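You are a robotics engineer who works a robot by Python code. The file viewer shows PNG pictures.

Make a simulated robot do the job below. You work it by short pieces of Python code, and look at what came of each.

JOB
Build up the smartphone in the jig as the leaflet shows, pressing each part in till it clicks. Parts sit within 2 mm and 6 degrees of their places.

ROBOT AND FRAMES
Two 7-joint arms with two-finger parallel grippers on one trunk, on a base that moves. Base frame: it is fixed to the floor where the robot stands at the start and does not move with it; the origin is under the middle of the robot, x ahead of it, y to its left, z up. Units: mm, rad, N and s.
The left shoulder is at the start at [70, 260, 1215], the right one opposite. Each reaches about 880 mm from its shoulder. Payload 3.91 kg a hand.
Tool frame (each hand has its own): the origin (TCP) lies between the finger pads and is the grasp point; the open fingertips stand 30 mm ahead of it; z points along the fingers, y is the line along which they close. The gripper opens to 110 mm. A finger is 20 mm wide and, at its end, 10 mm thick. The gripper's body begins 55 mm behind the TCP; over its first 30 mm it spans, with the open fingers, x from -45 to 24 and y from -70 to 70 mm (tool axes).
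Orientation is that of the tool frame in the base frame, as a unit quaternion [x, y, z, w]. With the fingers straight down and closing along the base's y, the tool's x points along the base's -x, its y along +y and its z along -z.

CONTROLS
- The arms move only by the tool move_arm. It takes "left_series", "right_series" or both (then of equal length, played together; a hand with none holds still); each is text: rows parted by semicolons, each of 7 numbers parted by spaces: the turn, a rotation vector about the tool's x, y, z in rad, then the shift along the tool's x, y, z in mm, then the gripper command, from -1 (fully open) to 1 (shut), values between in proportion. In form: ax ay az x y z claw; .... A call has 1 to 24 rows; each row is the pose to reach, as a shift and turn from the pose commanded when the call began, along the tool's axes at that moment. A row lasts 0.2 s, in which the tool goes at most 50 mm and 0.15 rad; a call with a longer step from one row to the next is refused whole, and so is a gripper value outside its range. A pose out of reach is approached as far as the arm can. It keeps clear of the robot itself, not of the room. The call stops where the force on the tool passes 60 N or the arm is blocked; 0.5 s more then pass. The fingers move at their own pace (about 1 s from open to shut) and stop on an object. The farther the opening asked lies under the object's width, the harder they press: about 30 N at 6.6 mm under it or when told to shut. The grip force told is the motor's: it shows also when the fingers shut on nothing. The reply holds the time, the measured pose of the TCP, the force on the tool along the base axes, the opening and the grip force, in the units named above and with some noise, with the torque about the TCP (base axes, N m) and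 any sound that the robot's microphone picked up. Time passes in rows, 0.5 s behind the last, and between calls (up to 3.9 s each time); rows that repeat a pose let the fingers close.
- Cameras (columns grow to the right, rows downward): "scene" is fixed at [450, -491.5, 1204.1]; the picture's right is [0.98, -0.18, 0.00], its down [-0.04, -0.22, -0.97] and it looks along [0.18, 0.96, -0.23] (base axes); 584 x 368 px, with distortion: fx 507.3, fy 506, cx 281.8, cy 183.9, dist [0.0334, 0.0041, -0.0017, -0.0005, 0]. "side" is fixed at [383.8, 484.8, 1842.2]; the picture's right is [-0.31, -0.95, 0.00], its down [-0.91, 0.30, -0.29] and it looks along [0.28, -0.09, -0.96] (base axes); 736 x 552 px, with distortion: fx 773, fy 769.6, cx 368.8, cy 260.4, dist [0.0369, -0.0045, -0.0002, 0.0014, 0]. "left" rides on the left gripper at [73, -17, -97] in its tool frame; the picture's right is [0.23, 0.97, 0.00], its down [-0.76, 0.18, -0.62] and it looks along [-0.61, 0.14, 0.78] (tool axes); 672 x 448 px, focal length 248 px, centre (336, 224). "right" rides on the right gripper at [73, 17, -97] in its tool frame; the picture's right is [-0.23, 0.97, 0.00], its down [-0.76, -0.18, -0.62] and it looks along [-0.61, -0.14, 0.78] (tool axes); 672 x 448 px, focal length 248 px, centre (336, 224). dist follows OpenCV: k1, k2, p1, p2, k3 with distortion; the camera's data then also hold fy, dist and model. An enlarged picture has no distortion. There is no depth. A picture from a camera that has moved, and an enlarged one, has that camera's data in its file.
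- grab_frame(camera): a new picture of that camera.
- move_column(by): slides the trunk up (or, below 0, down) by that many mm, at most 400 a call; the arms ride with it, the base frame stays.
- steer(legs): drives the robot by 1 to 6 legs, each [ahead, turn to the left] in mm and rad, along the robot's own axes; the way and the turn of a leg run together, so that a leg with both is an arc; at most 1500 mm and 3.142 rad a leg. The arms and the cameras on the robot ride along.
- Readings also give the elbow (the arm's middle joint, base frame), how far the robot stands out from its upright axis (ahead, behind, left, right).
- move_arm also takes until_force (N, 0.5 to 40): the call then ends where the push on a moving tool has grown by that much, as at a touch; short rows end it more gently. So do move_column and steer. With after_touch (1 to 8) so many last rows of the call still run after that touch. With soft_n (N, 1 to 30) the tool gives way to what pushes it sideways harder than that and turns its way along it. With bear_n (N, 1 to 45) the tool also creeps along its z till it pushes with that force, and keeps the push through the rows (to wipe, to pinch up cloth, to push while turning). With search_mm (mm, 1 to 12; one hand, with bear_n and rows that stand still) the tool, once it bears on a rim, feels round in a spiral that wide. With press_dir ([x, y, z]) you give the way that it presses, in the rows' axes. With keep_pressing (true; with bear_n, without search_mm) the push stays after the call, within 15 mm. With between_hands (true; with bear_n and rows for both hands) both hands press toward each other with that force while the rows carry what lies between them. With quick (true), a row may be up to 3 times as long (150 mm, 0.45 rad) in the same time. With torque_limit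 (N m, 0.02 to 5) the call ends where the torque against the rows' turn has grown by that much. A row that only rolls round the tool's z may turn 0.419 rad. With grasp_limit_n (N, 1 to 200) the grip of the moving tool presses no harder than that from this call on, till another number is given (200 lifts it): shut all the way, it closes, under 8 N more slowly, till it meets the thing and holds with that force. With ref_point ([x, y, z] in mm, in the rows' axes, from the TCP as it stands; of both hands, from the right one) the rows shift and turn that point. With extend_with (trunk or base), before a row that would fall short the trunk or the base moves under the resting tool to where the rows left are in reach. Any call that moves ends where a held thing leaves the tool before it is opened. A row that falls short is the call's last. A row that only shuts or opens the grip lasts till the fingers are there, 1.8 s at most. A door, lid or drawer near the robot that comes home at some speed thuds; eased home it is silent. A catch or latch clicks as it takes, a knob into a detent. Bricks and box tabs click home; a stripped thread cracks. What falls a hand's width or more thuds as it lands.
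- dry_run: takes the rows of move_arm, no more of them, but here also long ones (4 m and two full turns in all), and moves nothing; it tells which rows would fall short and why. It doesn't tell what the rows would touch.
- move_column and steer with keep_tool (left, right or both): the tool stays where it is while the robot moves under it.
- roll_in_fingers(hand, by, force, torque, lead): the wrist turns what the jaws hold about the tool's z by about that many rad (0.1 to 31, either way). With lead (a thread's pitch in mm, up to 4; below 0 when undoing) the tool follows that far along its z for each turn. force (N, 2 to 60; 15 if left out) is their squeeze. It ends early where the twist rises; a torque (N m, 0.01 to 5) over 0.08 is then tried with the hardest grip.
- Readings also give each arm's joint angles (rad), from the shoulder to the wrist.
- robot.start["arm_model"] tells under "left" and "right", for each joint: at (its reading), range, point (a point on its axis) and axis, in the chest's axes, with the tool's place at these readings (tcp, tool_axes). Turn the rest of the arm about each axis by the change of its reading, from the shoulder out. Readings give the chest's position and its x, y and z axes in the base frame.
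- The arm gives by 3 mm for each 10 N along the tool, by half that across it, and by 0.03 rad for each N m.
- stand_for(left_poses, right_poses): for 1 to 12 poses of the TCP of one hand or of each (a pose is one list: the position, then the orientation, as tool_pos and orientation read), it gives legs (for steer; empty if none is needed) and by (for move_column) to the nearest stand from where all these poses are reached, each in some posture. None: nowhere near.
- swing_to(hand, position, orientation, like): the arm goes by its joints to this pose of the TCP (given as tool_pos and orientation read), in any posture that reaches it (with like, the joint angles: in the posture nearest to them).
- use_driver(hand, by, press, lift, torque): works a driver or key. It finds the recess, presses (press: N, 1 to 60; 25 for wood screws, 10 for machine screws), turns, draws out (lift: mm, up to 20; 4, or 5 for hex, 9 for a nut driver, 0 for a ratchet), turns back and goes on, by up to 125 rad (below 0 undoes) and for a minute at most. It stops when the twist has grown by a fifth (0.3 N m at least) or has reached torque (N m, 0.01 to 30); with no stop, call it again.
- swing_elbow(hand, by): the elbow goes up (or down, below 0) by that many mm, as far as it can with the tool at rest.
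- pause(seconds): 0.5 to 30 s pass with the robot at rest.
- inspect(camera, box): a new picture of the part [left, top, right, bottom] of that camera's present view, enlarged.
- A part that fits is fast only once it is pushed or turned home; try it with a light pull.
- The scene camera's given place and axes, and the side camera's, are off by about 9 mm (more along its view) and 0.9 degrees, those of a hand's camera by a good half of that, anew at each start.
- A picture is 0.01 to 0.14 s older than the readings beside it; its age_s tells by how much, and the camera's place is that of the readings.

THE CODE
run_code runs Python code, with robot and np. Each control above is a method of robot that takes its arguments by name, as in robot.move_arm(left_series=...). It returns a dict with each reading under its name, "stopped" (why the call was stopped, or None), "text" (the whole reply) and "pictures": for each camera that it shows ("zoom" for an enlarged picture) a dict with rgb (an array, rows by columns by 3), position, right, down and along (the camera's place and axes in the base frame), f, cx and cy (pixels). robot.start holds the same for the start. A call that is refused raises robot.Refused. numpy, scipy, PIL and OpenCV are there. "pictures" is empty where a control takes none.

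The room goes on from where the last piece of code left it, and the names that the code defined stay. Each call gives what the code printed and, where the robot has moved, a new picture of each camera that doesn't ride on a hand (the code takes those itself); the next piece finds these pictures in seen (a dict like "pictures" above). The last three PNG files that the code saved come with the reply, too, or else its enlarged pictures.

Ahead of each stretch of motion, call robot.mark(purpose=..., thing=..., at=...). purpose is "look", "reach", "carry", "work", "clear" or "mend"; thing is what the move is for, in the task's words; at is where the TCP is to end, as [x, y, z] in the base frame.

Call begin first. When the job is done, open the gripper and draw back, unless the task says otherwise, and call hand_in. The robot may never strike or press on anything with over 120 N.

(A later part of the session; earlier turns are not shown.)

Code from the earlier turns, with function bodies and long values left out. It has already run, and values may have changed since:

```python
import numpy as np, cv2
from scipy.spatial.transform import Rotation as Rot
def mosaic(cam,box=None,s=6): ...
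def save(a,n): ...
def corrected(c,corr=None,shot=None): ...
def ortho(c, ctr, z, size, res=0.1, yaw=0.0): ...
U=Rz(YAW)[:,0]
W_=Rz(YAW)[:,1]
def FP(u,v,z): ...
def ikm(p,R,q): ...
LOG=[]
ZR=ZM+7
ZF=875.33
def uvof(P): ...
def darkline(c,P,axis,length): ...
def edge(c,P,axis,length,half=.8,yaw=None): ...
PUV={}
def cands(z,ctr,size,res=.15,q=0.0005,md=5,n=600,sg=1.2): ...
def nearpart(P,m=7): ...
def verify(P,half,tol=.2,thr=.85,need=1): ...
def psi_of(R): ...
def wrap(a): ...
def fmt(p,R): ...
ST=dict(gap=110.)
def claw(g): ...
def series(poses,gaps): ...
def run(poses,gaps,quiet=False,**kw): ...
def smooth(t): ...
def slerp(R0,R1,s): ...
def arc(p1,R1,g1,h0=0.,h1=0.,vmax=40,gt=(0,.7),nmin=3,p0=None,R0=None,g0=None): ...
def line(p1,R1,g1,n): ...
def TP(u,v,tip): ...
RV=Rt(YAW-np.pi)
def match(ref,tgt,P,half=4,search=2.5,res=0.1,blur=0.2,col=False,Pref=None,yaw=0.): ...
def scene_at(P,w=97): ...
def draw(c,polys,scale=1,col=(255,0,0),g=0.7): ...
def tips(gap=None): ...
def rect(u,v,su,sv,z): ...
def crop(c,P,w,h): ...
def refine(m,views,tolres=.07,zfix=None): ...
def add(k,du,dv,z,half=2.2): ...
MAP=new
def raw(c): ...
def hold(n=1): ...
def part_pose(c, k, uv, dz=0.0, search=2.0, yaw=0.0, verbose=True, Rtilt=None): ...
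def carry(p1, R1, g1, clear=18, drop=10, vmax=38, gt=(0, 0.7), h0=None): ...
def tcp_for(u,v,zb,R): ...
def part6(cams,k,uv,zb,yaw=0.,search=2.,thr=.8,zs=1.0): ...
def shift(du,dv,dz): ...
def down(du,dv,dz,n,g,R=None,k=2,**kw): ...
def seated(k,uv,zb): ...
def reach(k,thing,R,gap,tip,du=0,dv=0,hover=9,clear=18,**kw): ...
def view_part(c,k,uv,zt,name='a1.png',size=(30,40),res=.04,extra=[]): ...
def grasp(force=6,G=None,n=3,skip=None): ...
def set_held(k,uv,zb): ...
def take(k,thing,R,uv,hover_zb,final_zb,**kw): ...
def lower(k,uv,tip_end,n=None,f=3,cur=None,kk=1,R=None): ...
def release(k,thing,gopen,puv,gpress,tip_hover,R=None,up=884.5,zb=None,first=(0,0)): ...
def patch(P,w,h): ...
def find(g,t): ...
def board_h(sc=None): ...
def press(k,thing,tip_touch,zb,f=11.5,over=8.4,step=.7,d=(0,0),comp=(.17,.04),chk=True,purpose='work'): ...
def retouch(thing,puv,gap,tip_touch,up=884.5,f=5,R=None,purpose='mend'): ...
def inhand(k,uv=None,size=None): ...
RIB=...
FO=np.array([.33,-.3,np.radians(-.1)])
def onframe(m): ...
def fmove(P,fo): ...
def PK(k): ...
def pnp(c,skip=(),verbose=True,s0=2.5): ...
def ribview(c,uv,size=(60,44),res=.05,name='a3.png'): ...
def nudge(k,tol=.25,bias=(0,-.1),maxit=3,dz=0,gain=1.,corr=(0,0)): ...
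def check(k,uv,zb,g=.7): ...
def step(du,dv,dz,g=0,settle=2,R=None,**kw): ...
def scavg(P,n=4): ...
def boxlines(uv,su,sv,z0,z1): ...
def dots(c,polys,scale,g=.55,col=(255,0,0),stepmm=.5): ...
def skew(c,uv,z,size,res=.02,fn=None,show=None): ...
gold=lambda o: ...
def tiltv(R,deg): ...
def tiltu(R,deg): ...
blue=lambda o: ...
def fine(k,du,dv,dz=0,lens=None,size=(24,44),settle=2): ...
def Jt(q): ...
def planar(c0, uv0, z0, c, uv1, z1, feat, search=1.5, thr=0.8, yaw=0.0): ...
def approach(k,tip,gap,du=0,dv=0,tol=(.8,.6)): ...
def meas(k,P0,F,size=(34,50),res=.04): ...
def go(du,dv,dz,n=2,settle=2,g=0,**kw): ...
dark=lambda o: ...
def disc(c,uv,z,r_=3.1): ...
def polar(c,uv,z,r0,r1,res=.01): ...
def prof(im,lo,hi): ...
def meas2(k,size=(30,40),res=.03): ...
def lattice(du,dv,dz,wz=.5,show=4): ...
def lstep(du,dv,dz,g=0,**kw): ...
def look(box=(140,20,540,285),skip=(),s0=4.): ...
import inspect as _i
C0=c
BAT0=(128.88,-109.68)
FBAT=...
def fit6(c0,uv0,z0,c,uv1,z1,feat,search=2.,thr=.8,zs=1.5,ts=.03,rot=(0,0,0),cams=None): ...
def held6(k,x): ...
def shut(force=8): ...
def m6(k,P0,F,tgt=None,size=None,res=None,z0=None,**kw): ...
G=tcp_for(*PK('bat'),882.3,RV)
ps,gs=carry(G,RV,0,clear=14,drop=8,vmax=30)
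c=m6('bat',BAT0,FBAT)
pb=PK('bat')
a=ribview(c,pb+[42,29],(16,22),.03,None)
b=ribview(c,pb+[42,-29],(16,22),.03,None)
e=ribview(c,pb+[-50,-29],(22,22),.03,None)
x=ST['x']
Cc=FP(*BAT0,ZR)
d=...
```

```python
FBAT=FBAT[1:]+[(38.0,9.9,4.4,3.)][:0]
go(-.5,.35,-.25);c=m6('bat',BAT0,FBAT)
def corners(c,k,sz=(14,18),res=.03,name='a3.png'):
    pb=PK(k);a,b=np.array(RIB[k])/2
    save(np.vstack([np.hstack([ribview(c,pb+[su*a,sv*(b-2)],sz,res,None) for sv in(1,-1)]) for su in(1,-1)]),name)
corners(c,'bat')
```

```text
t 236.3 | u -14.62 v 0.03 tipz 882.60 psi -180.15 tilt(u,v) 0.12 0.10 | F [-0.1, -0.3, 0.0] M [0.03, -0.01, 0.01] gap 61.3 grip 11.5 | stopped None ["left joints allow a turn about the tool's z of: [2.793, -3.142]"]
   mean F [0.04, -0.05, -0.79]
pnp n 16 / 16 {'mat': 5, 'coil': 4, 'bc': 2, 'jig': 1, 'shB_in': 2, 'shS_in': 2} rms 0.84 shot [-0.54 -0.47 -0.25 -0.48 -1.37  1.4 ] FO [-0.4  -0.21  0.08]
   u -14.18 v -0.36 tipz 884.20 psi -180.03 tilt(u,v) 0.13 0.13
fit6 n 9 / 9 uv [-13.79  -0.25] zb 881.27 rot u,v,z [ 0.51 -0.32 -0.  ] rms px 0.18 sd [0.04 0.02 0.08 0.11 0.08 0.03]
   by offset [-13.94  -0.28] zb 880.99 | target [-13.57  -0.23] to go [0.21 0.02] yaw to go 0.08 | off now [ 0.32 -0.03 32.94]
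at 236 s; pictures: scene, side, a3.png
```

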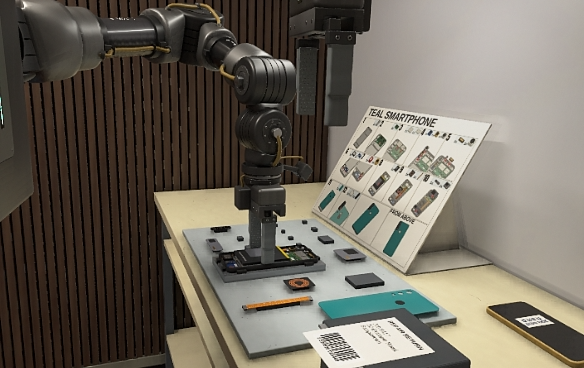

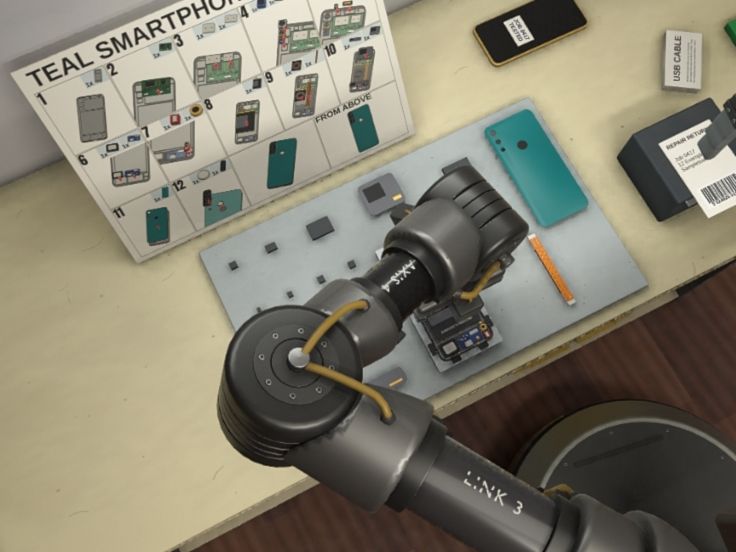

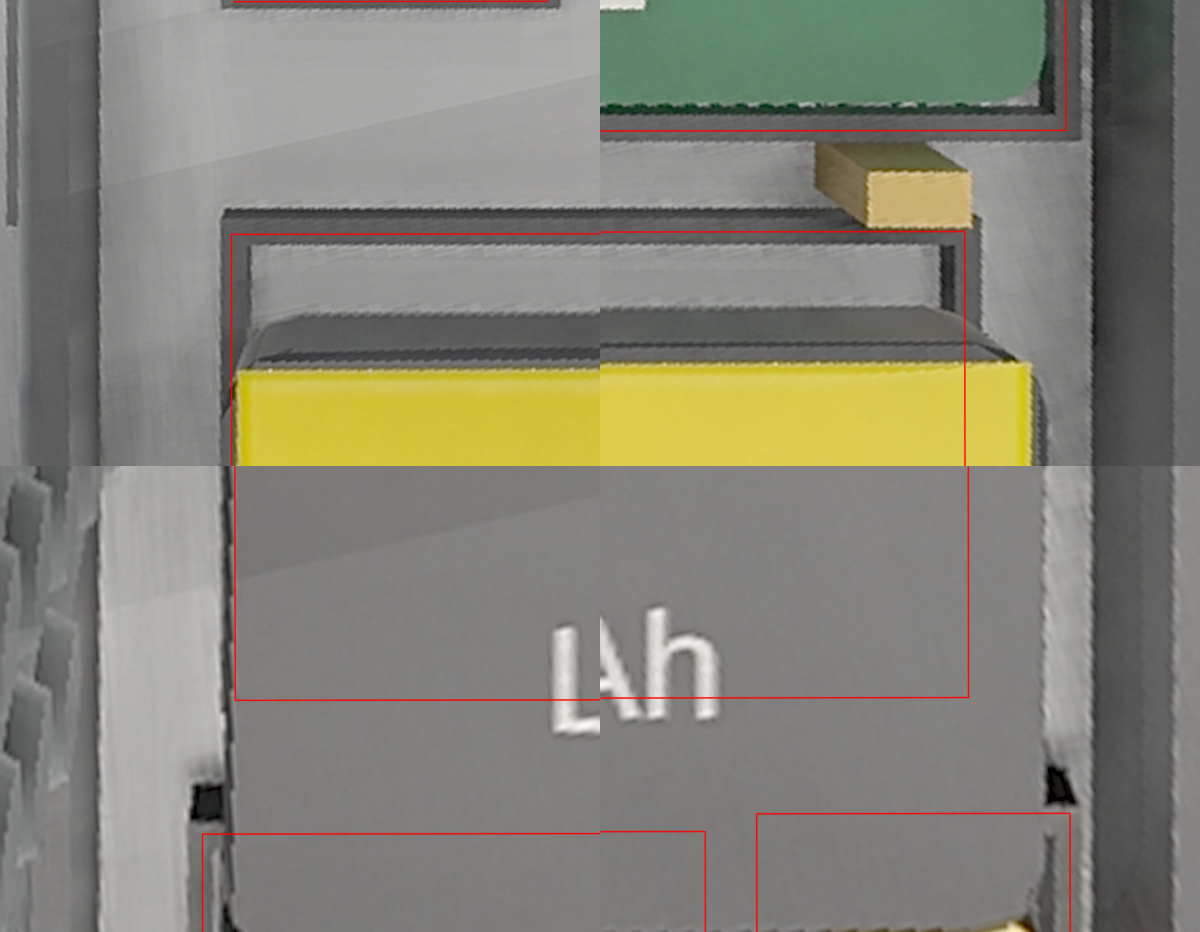

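```python
go(.05,0,-.8);c=m6('bat',BAT0,FBAT);corners(c,'bat')
```

```text
t 237.3 | u -14.35 v 0.39 tipz 881.80 psi -180.15 tilt(u,v) 0.01 0.11 | F [0.4, 0.7, -0.7] M [-0.03, 0.0, 0.02] gap 61.3 grip 11.3 | stopped None ["left joints allow a turn about the tool's z of: [2.793, -3.142]"]
   mean F [-0.03, -0.19, -0.62]
pnp n 16 / 16 {'mat': 5, 'coil': 4, 'bc': 2, 'jig': 1, 'shB_in': 2, 'shS_in': 2} rms 0.85 shot [ 1.98 -0.51 -0.4  -0.6   1.2   2.25] FO [-0.39 -0.2   0.08]
   u -14.20 v -0.80 tipz 883.37 psi -180.02 tilt(u,v) 0.11 0.13
fit6 n 9 / 9 uv [-13.82  -0.69] zb 880.42 rot u,v,z [ 0.51 -0.3  -0.  ] rms px 0.20 sd [0.04 0.02 0.08 0.11 0.08 0.03]
   by offset [-13.97  -0.73] zb 880.16 | target [-13.56  -0.22] to go [0.26 0.47] yaw to go 0.09 | off now [ 0.32 -0.04 32.95]
at 237 s; pictures: scene, side, a3.png
```

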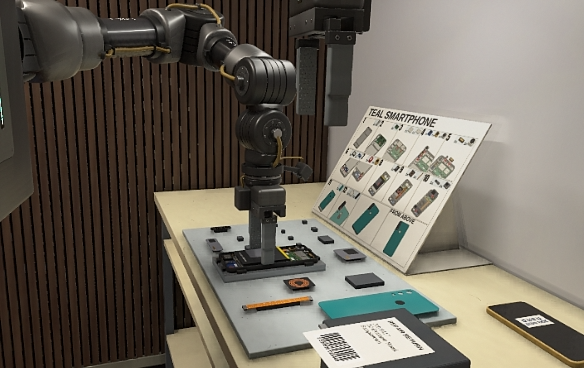

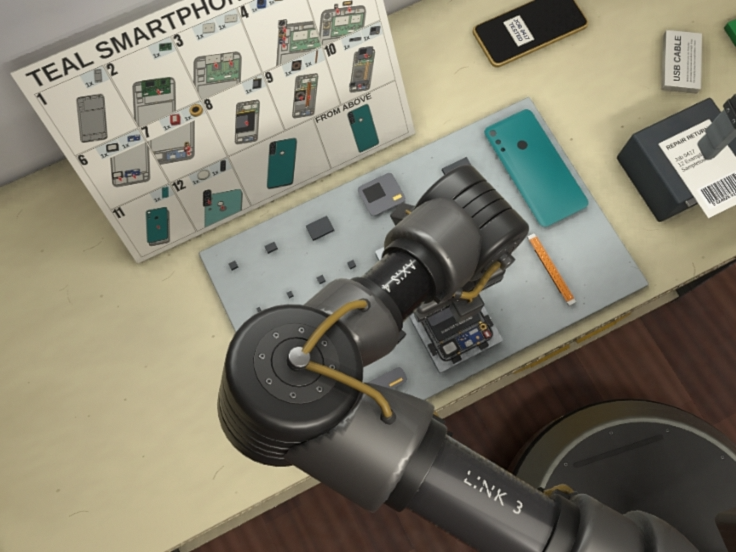

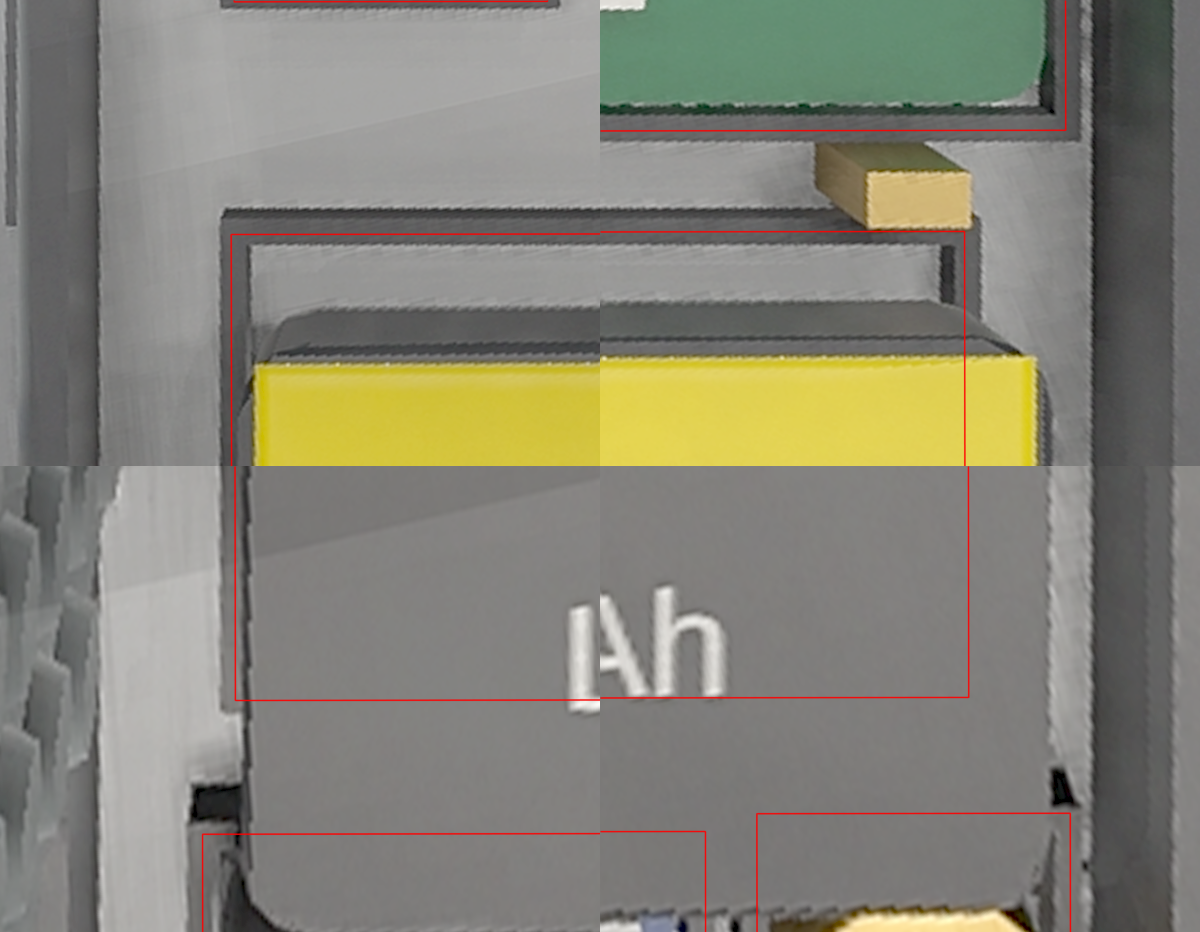

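```python
go(.22,.3,-.05,n=1);c=m6('bat',BAT0,FBAT);corners(c,'bat')
```

```text
t 238.0 | u -14.72 v 1.26 tipz 881.00 psi -180.15 tilt(u,v) 0.01 0.11 | F [-0.1, 0.1, -1.0] M [-0.03, -0.02, 0.03] gap 61.3 grip 12.1 | stopped None ["left joints allow a turn about the tool's z of: [2.793, -3.142]"]
   mean F [-0.32, -0.38, -0.49]
pnp n 17 / 17 {'mat': 5, 'coil': 4, 'bc': 2, 'jig': 1, 'shB_in': 2, 'shS_in': 2, 'frame': 1} rms 0.90 shot [ 1.42  0.58  0.33  0.51 -0.4   1.67] FO [-0.44 -0.16  0.09]
   u -13.72 v 0.05 tipz 883.02 psi -180.03 tilt(u,v) 0.17 0.07
fit6 n 9 / 9 uv [-13.32   0.13] zb 880.06 rot u,v,z [ 0.46 -0.35 -0.  ] rms px 0.16 sd [0.04 0.02 0.08 0.11 0.08 0.03]
   by offset [-13.45   0.09] zb 879.82 | target [-13.61  -0.18] to go [-0.28 -0.31] yaw to go 0.09 | off now [ 0.3  -0.04 32.97]
at 238 s; pictures: scene, side, a3.png
```

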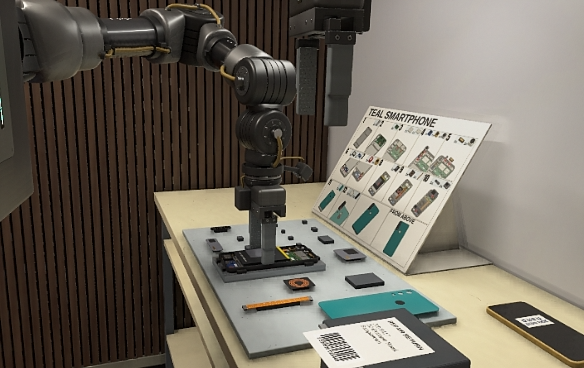

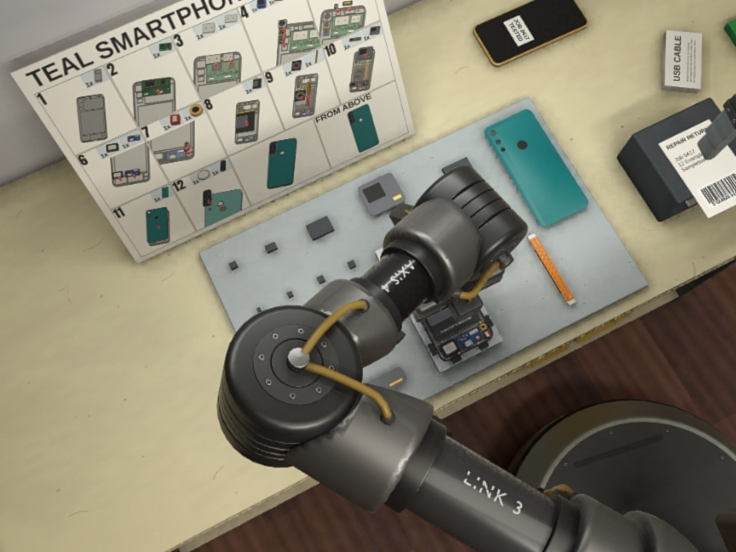

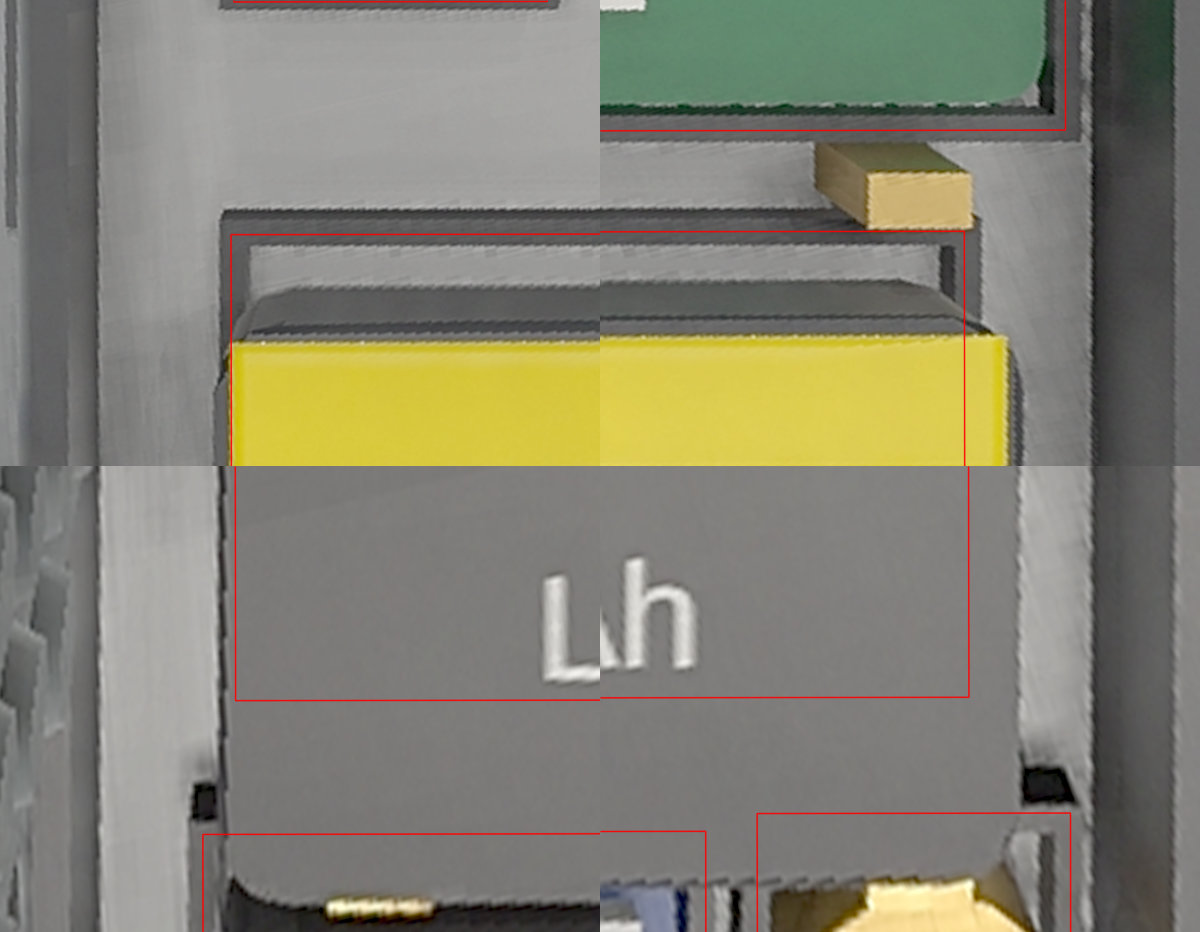

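```python
R=ST['R'];a=shift(-.45,-.75,.25);b=shift(-.25,-.38,.1)
r=run([(a,R),(a,R),(b,R),(b,R),(b,R)],[0]*5);c=m6('bat',BAT0,FBAT);corners(c,'bat')
```

```text
t 239.1 | u -14.39 v 0.80 tipz 884.20 psi -180.15 tilt(u,v) 0.12 0.10 | F [-0.1, 0.2, -1.0] M [0.01, -0.02, 0.0] gap 61.3 grip 11.9 | stopped None ["left joints allow a turn about the tool's z of: [2.793, -3.142]"]
pnp n 17 / 17 {'mat': 5, 'coil': 4, 'bc': 2, 'jig': 1, 'shB_in': 2, 'shS_in': 2, 'frame': 1} rms 0.82 shot [ 2.18 -1.04  0.52  0.02  0.61  2.27] FO [-0.41 -0.16  0.08]
   u -14.20 v 0.80 tipz 884.28 psi -180.04 tilt(u,v) 0.13 0.10
fit6 n 9 / 9 uv [-13.83   0.89] zb 881.29 rot u,v,z [ 0.48 -0.28 -0.02] rms px 0.17 sd [0.04 0.02 0.08 0.11 0.08 0.03]
   by offset [-13.96   0.85] zb 881.07 | target [-13.58  -0.17] to go [ 0.25 -1.07] yaw to go 0.10 | off now [ 0.3  -0.04 32.99]
at 239 s; pictures: scene, side, a3.png
```

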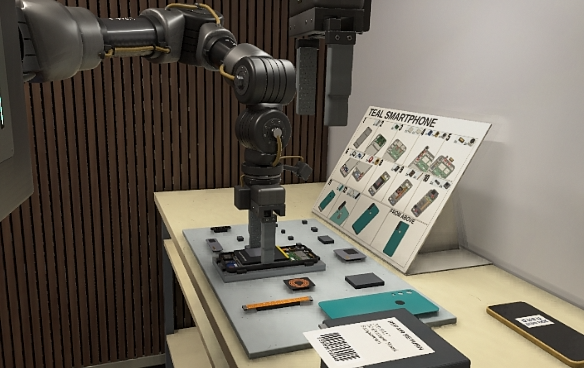

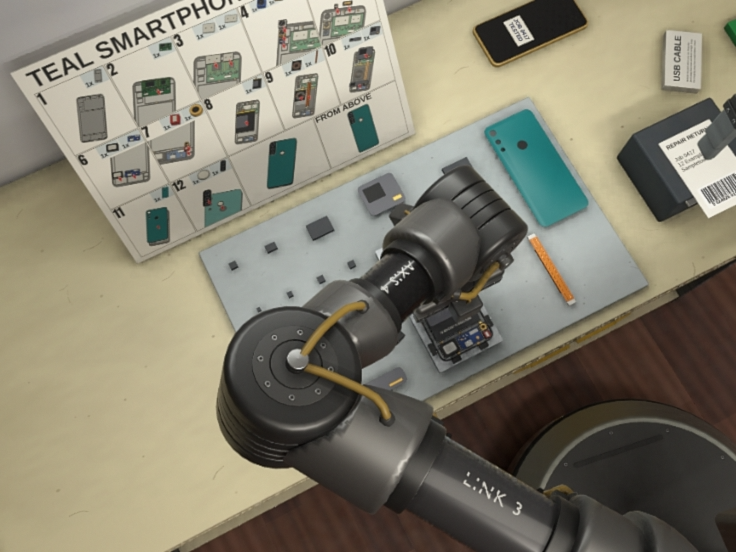

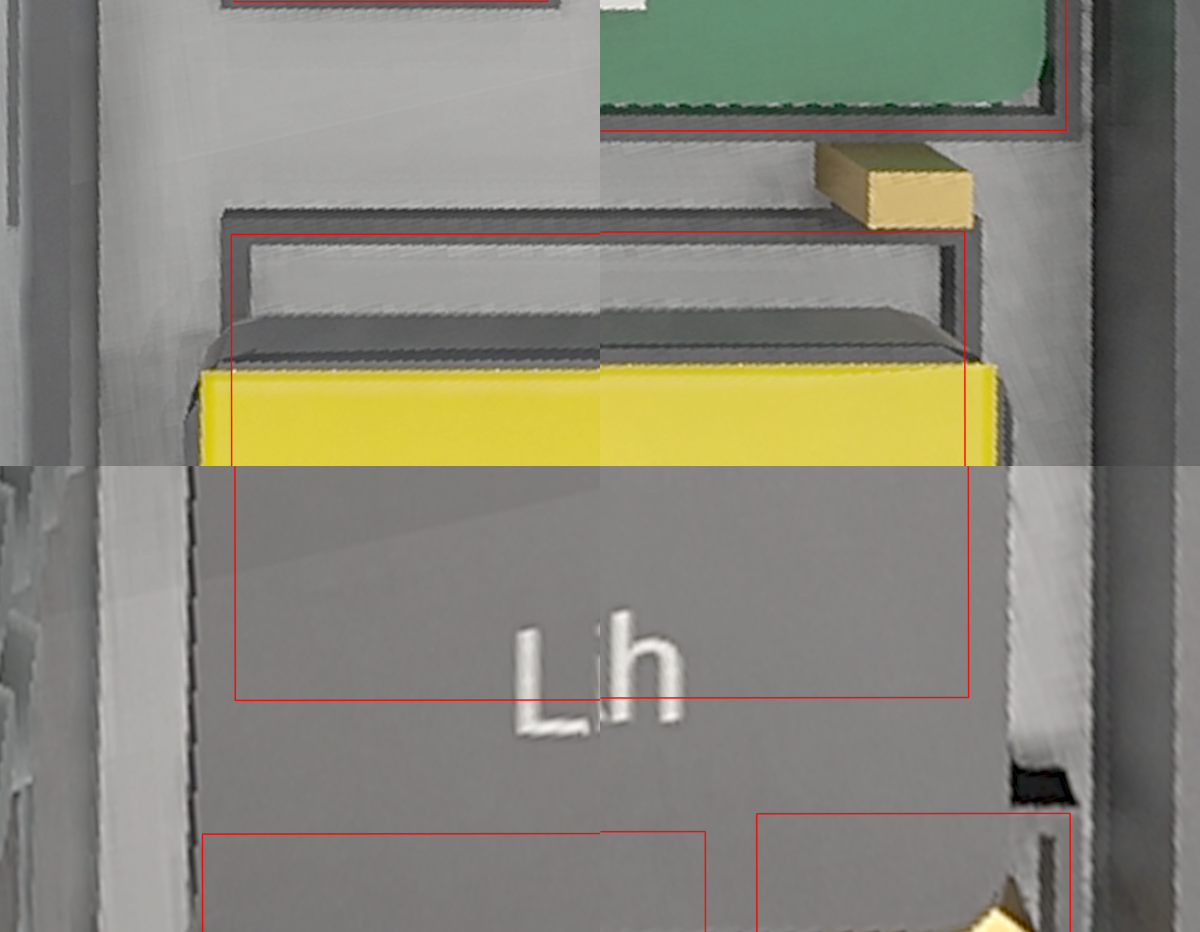

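```python
for l in LOG[-5:]: print(l['left_joint angles'])
go(.12,-.45,-.45,n=1);c=m6('bat',BAT0,FBAT);corners(c,'bat');print(LOG[-1]['left_joint angles'])
```

```text
[1.763, 0.827, -2.037, 2.066, -1.227, -0.037, -0.213]
[1.765, 0.829, -2.037, 2.07, -1.229, -0.037, -0.211]
[1.763, 0.827, -2.037, 2.068, -1.227, -0.038, -0.209]
[1.761, 0.829, -2.037, 2.066, -1.227, -0.038, -0.215]
[1.765, 0.833, -2.035, 2.07, -1.229, -0.037, -0.215]
t 239.9 | u -15.23 v 0.63 tipz 882.20 psi -180.15 tilt(u,v) 0.12 0.10 | F [0.0, 0.2, -0.3] M [0.0, 0.01, 0.02] gap 61.3 grip 11.4 | stopped None ["left joints allow a turn about the tool's z of: [2.793, -3.142]"]
   mean F [0.09, -0.21, -1.04]
pnp n 16 / 16 {'mat': 5, 'coil': 4, 'bc': 2, 'jig': 1, 'shB_in': 2, 'shS_in': 2} rms 0.81 shot [-0.19 -0.4   0.21 -0.22  0.27  2.46] FO [-0.44 -0.17  0.08]
   u -14.25 v -0.12 tipz 883.83 psi -180.04 tilt(u,v) 0.15 0.12
fit6 n 9 / 9 uv [-13.84  -0.02] zb 880.88 rot u,v,z [ 0.49 -0.32 -0.01] rms px 0.19 sd [0.04 0.02 0.08 0.11 0.08 0.03]
   by offset [-14.    -0.05] zb 880.62 | target [-13.61  -0.19] to go [ 0.23 -0.17] yaw to go 0.09 | off now [ 0.32 -0.03 32.95]
[1.763, 0.831, -2.035, 2.068, -1.229, -0.038, -0.213]
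at 240 s; pictures: scene, side, a3.png
```

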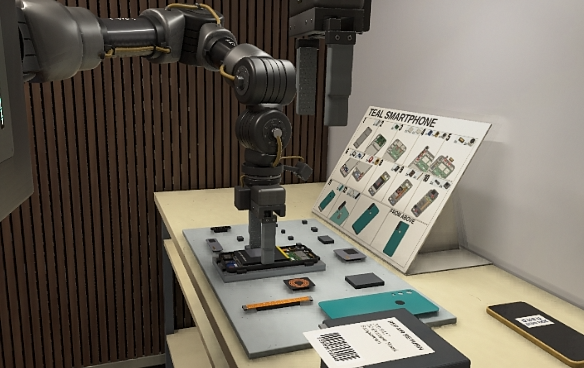

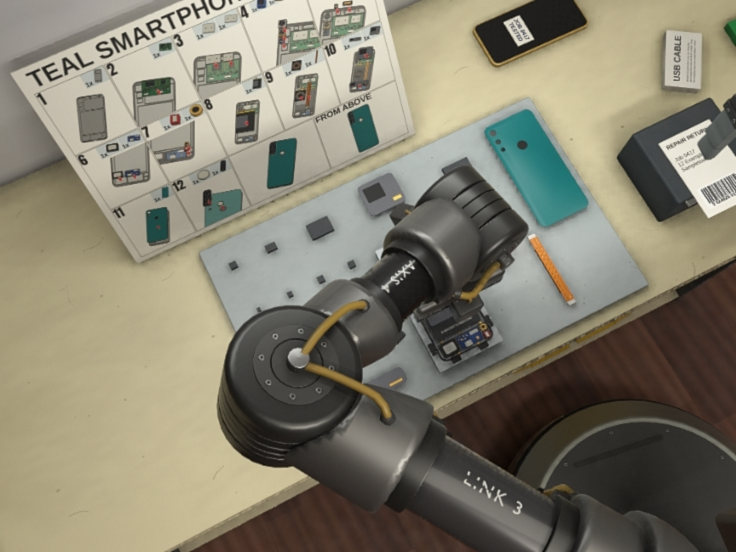

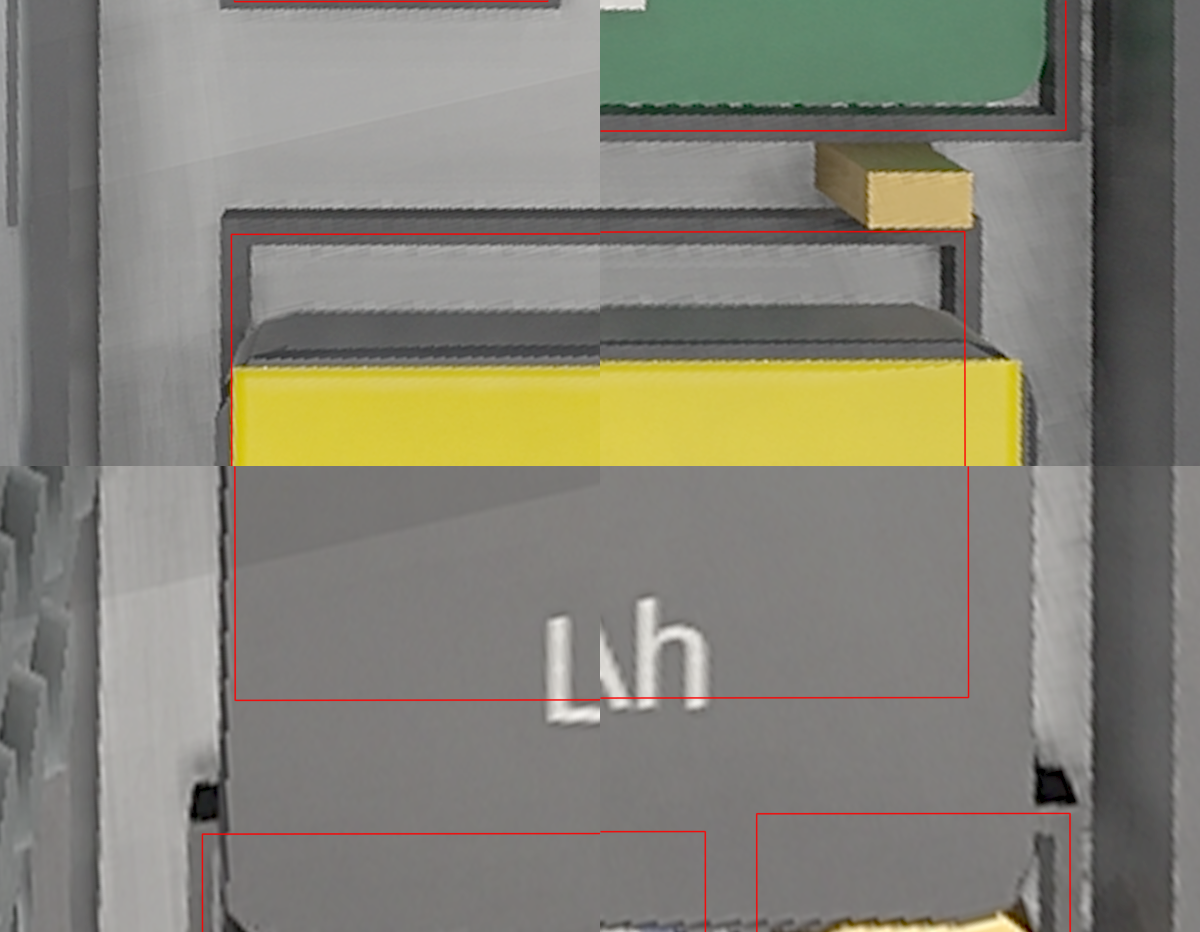

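```python
c=release('bat','battery (step 8)',67,PK('bat'),22,885.2,up=886.5,zb=876.8)
x=fit6(C0,BAT0,ZR,c,PK('bat'),876.8,FBAT);print('target',PK('bat'));corners(c,'bat')
```

```text
t 241.9 | u -12.02 v 1.03 tipz 883.00 psi -180.15 tilt(u,v) 0.00 0.00 | F [-0.3, -0.2, 0.5] M [-0.01, 0.01, -0.01] gap 49.4 grip 0.1 | stopped None ["left joints allow a turn about the tool's z of: [2.793, -3.142]"]
pnp n 19 / 19 {'mat': 8, 'coil': 4, 'bc': 2, 'jig': 1, 'shB_in': 2, 'shS_in': 2} rms 0.66 shot [ 0.14 -0.94  1.11  0.49  0.51  2.33] FO [-0.26 -0.18  0.09]
   u -13.03 v -0.35 tipz 883.82 psi -180.02 tilt(u,v) 0.06 0.01
fit6 n 7 / 9 uv [-13.41  -0.13] zb 876.62 rot u,v,z [-0.21 -0.02 -0.03] rms px 0.20 sd [0.05 0.03 0.1  0.18 0.1  0.04]
target [-13.43  -0.2 ]
at 243 s; pictures: scene, side, a1.png, a2.png, a3.png
```

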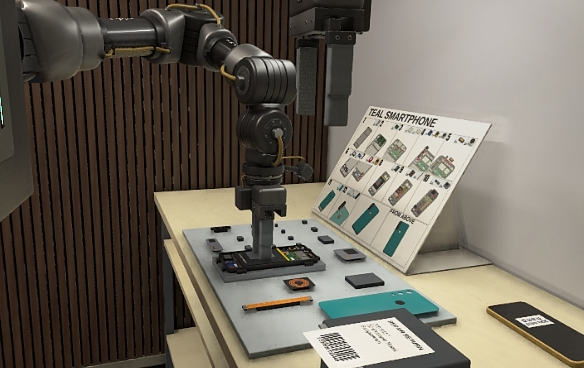

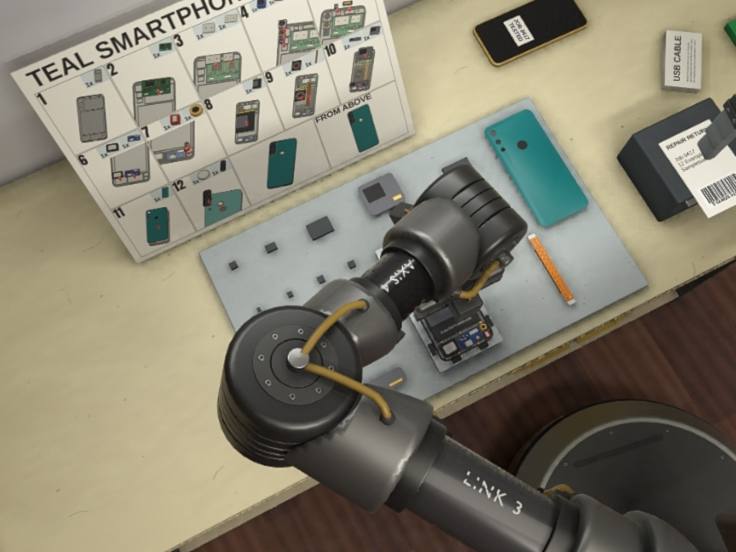

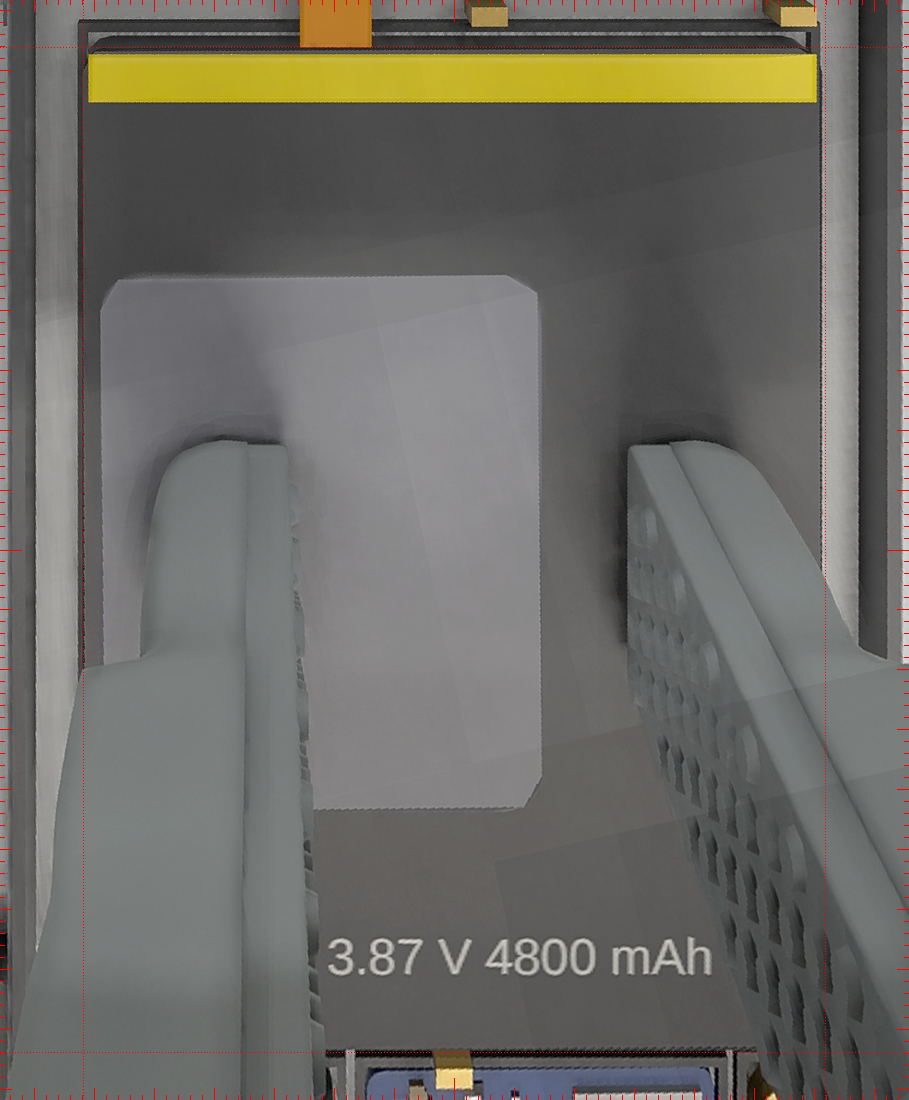

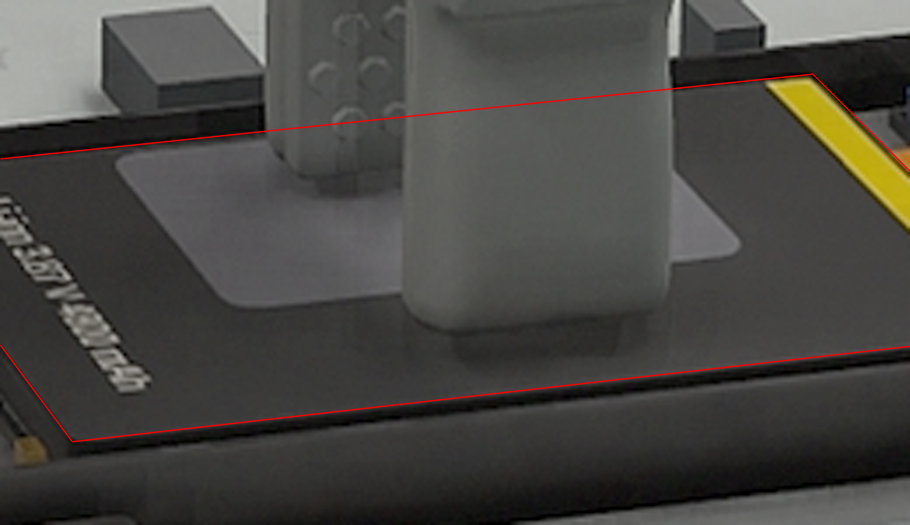

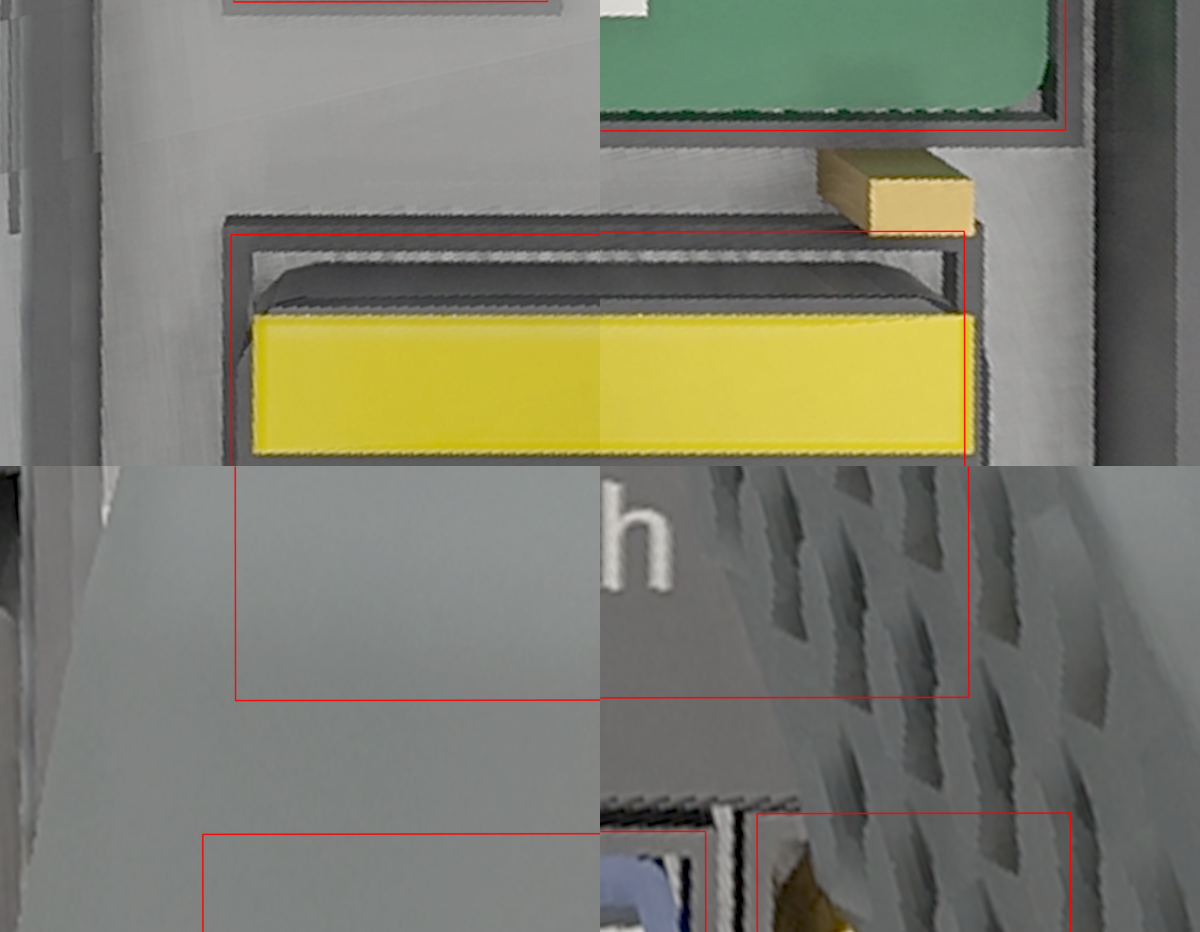

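```python
press('bat','battery (step 8)',882.4,ZF+.1,f=13,over=9.8,d=(-.2,.1),comp=(.12,.03),chk=False)
c=look();x=fit6(C0,BAT0,ZR,c,PK('bat'),875.4,FBAT);print('target',PK('bat'));corners(c,'bat')
```

```text
t 246.2 | u -14.64 v 1.15 tipz 880.50 psi -180.15 tilt(u,v) -0.11 0.01 | F [-1.9, 1.0, 3.2] M [0.01, -0.02, 0.01] gap 22.3 grip 0.1 | stopped stopped in row 12 (left hand): the force on the tool changed by as much as was asked; the commanded pose now lies on the row's line, as far along as the tool got ["left joints allow a turn about the tool's z of: [2.793, -3.142]", 'heard: snap', "stopped in row 12 (left hand): the force on the tool changed by as much as was asked; the commanded pose now lies on the row's line, as far along as the tool got"]
HEARD ['heard: snap'] 14 rows
pnp n 20 / 20 {'mat': 9, 'coil': 4, 'bc': 2, 'jig': 1, 'shB_in': 2, 'shS_in': 2} rms 0.82 shot [ 1.78 -1.01 -0.03 -0.73 -0.27  1.69] FO [-0.26 -0.24  0.07]
   u -13.75 v -0.69 tipz 880.93 psi -180.04 tilt(u,v) -0.04 0.05
fit6 n 5 / 9 uv [-13.23  -0.39] zb 875.42 rot u,v,z [-0.17  0.1  -0.07] rms px 0.22 sd [0.05 0.03 0.1  0.23 0.11 0.06]
target [-13.43  -0.26]
at 246 s; pictures: scene, side, a3.png
```

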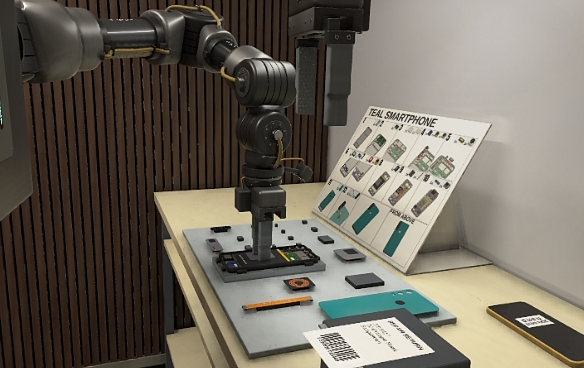

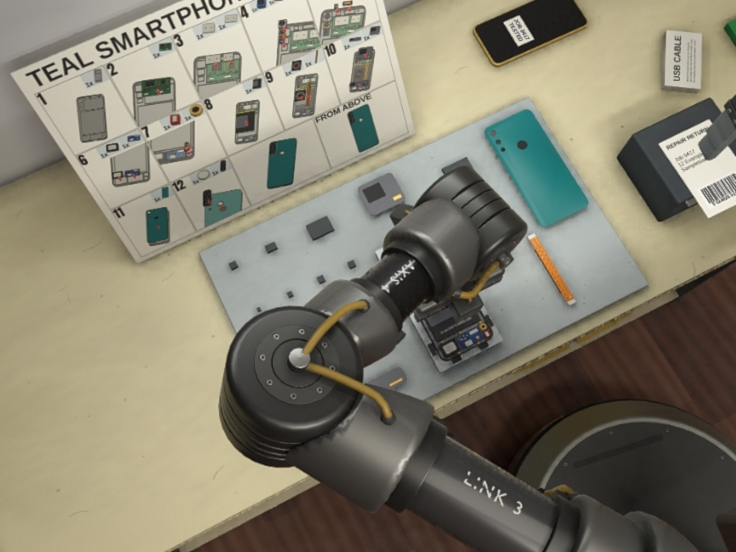

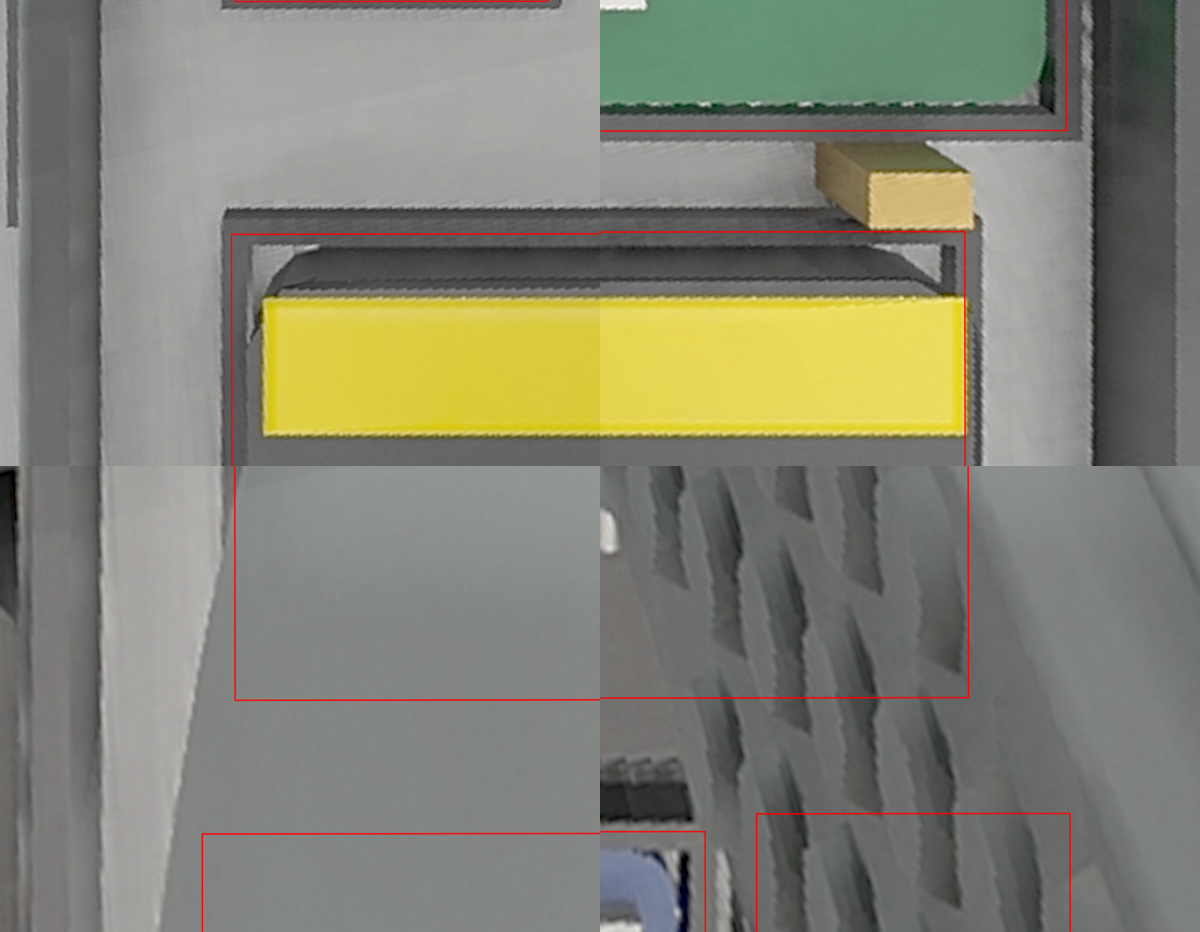

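```python
print([ (m['own'],uvof(m['P']).round(1).tolist(),round(m['P'][2],1),m['half'],m['ref']) for m in MAP if onframe(m)])
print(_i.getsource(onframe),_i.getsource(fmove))
CB=c;FOB=FO.copy();BATX=x.copy()
save(ribview(c,PK((35,0)),(100,84),.08,None),'a3.png')
c=reach('coil','coil (step 9)',RV,45,867.2,hover=8,clear=16)
C0=c
save(view_part(c,'coil',PUV['coil'],ZR+.6,None,(56,64),.06),'a1.png')
```

```text
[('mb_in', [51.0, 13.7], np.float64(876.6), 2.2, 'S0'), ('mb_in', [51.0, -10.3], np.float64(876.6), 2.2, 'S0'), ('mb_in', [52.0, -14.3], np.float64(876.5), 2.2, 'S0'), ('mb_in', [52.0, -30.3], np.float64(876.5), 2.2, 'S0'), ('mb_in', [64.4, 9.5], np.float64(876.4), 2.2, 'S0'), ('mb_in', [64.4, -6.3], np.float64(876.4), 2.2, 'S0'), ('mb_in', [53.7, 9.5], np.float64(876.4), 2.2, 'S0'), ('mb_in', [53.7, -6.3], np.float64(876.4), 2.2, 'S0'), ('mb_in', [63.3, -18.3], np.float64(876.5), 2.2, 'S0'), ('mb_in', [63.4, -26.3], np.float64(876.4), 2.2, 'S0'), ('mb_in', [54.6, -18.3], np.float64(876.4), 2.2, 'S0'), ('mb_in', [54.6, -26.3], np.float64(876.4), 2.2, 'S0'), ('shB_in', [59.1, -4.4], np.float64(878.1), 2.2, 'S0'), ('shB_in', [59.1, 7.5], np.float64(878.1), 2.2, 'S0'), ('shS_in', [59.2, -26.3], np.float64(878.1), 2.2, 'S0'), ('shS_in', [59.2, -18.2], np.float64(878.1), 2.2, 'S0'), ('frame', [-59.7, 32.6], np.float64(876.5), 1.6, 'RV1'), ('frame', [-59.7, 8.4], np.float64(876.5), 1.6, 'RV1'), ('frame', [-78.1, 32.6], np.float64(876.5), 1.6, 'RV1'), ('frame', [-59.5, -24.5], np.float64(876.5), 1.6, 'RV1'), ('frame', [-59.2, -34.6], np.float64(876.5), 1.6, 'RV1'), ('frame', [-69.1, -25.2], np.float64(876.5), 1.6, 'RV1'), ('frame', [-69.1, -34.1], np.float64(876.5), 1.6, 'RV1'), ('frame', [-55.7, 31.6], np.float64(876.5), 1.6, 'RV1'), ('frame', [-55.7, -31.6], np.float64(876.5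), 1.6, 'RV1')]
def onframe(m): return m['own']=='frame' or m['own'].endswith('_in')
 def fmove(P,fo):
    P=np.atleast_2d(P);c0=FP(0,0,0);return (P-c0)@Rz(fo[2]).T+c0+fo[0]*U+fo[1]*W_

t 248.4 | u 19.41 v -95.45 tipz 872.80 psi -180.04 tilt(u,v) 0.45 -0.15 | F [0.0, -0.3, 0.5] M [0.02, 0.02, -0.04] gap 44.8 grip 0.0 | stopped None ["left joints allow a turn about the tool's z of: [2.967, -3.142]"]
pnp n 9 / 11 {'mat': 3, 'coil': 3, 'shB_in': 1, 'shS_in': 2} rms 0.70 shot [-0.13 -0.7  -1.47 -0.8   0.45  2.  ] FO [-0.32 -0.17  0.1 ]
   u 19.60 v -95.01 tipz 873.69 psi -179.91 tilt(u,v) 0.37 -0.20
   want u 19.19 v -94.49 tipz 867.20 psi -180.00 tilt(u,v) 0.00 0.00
at 248 s; pictures: scene, side, a3.png, a1.png
```

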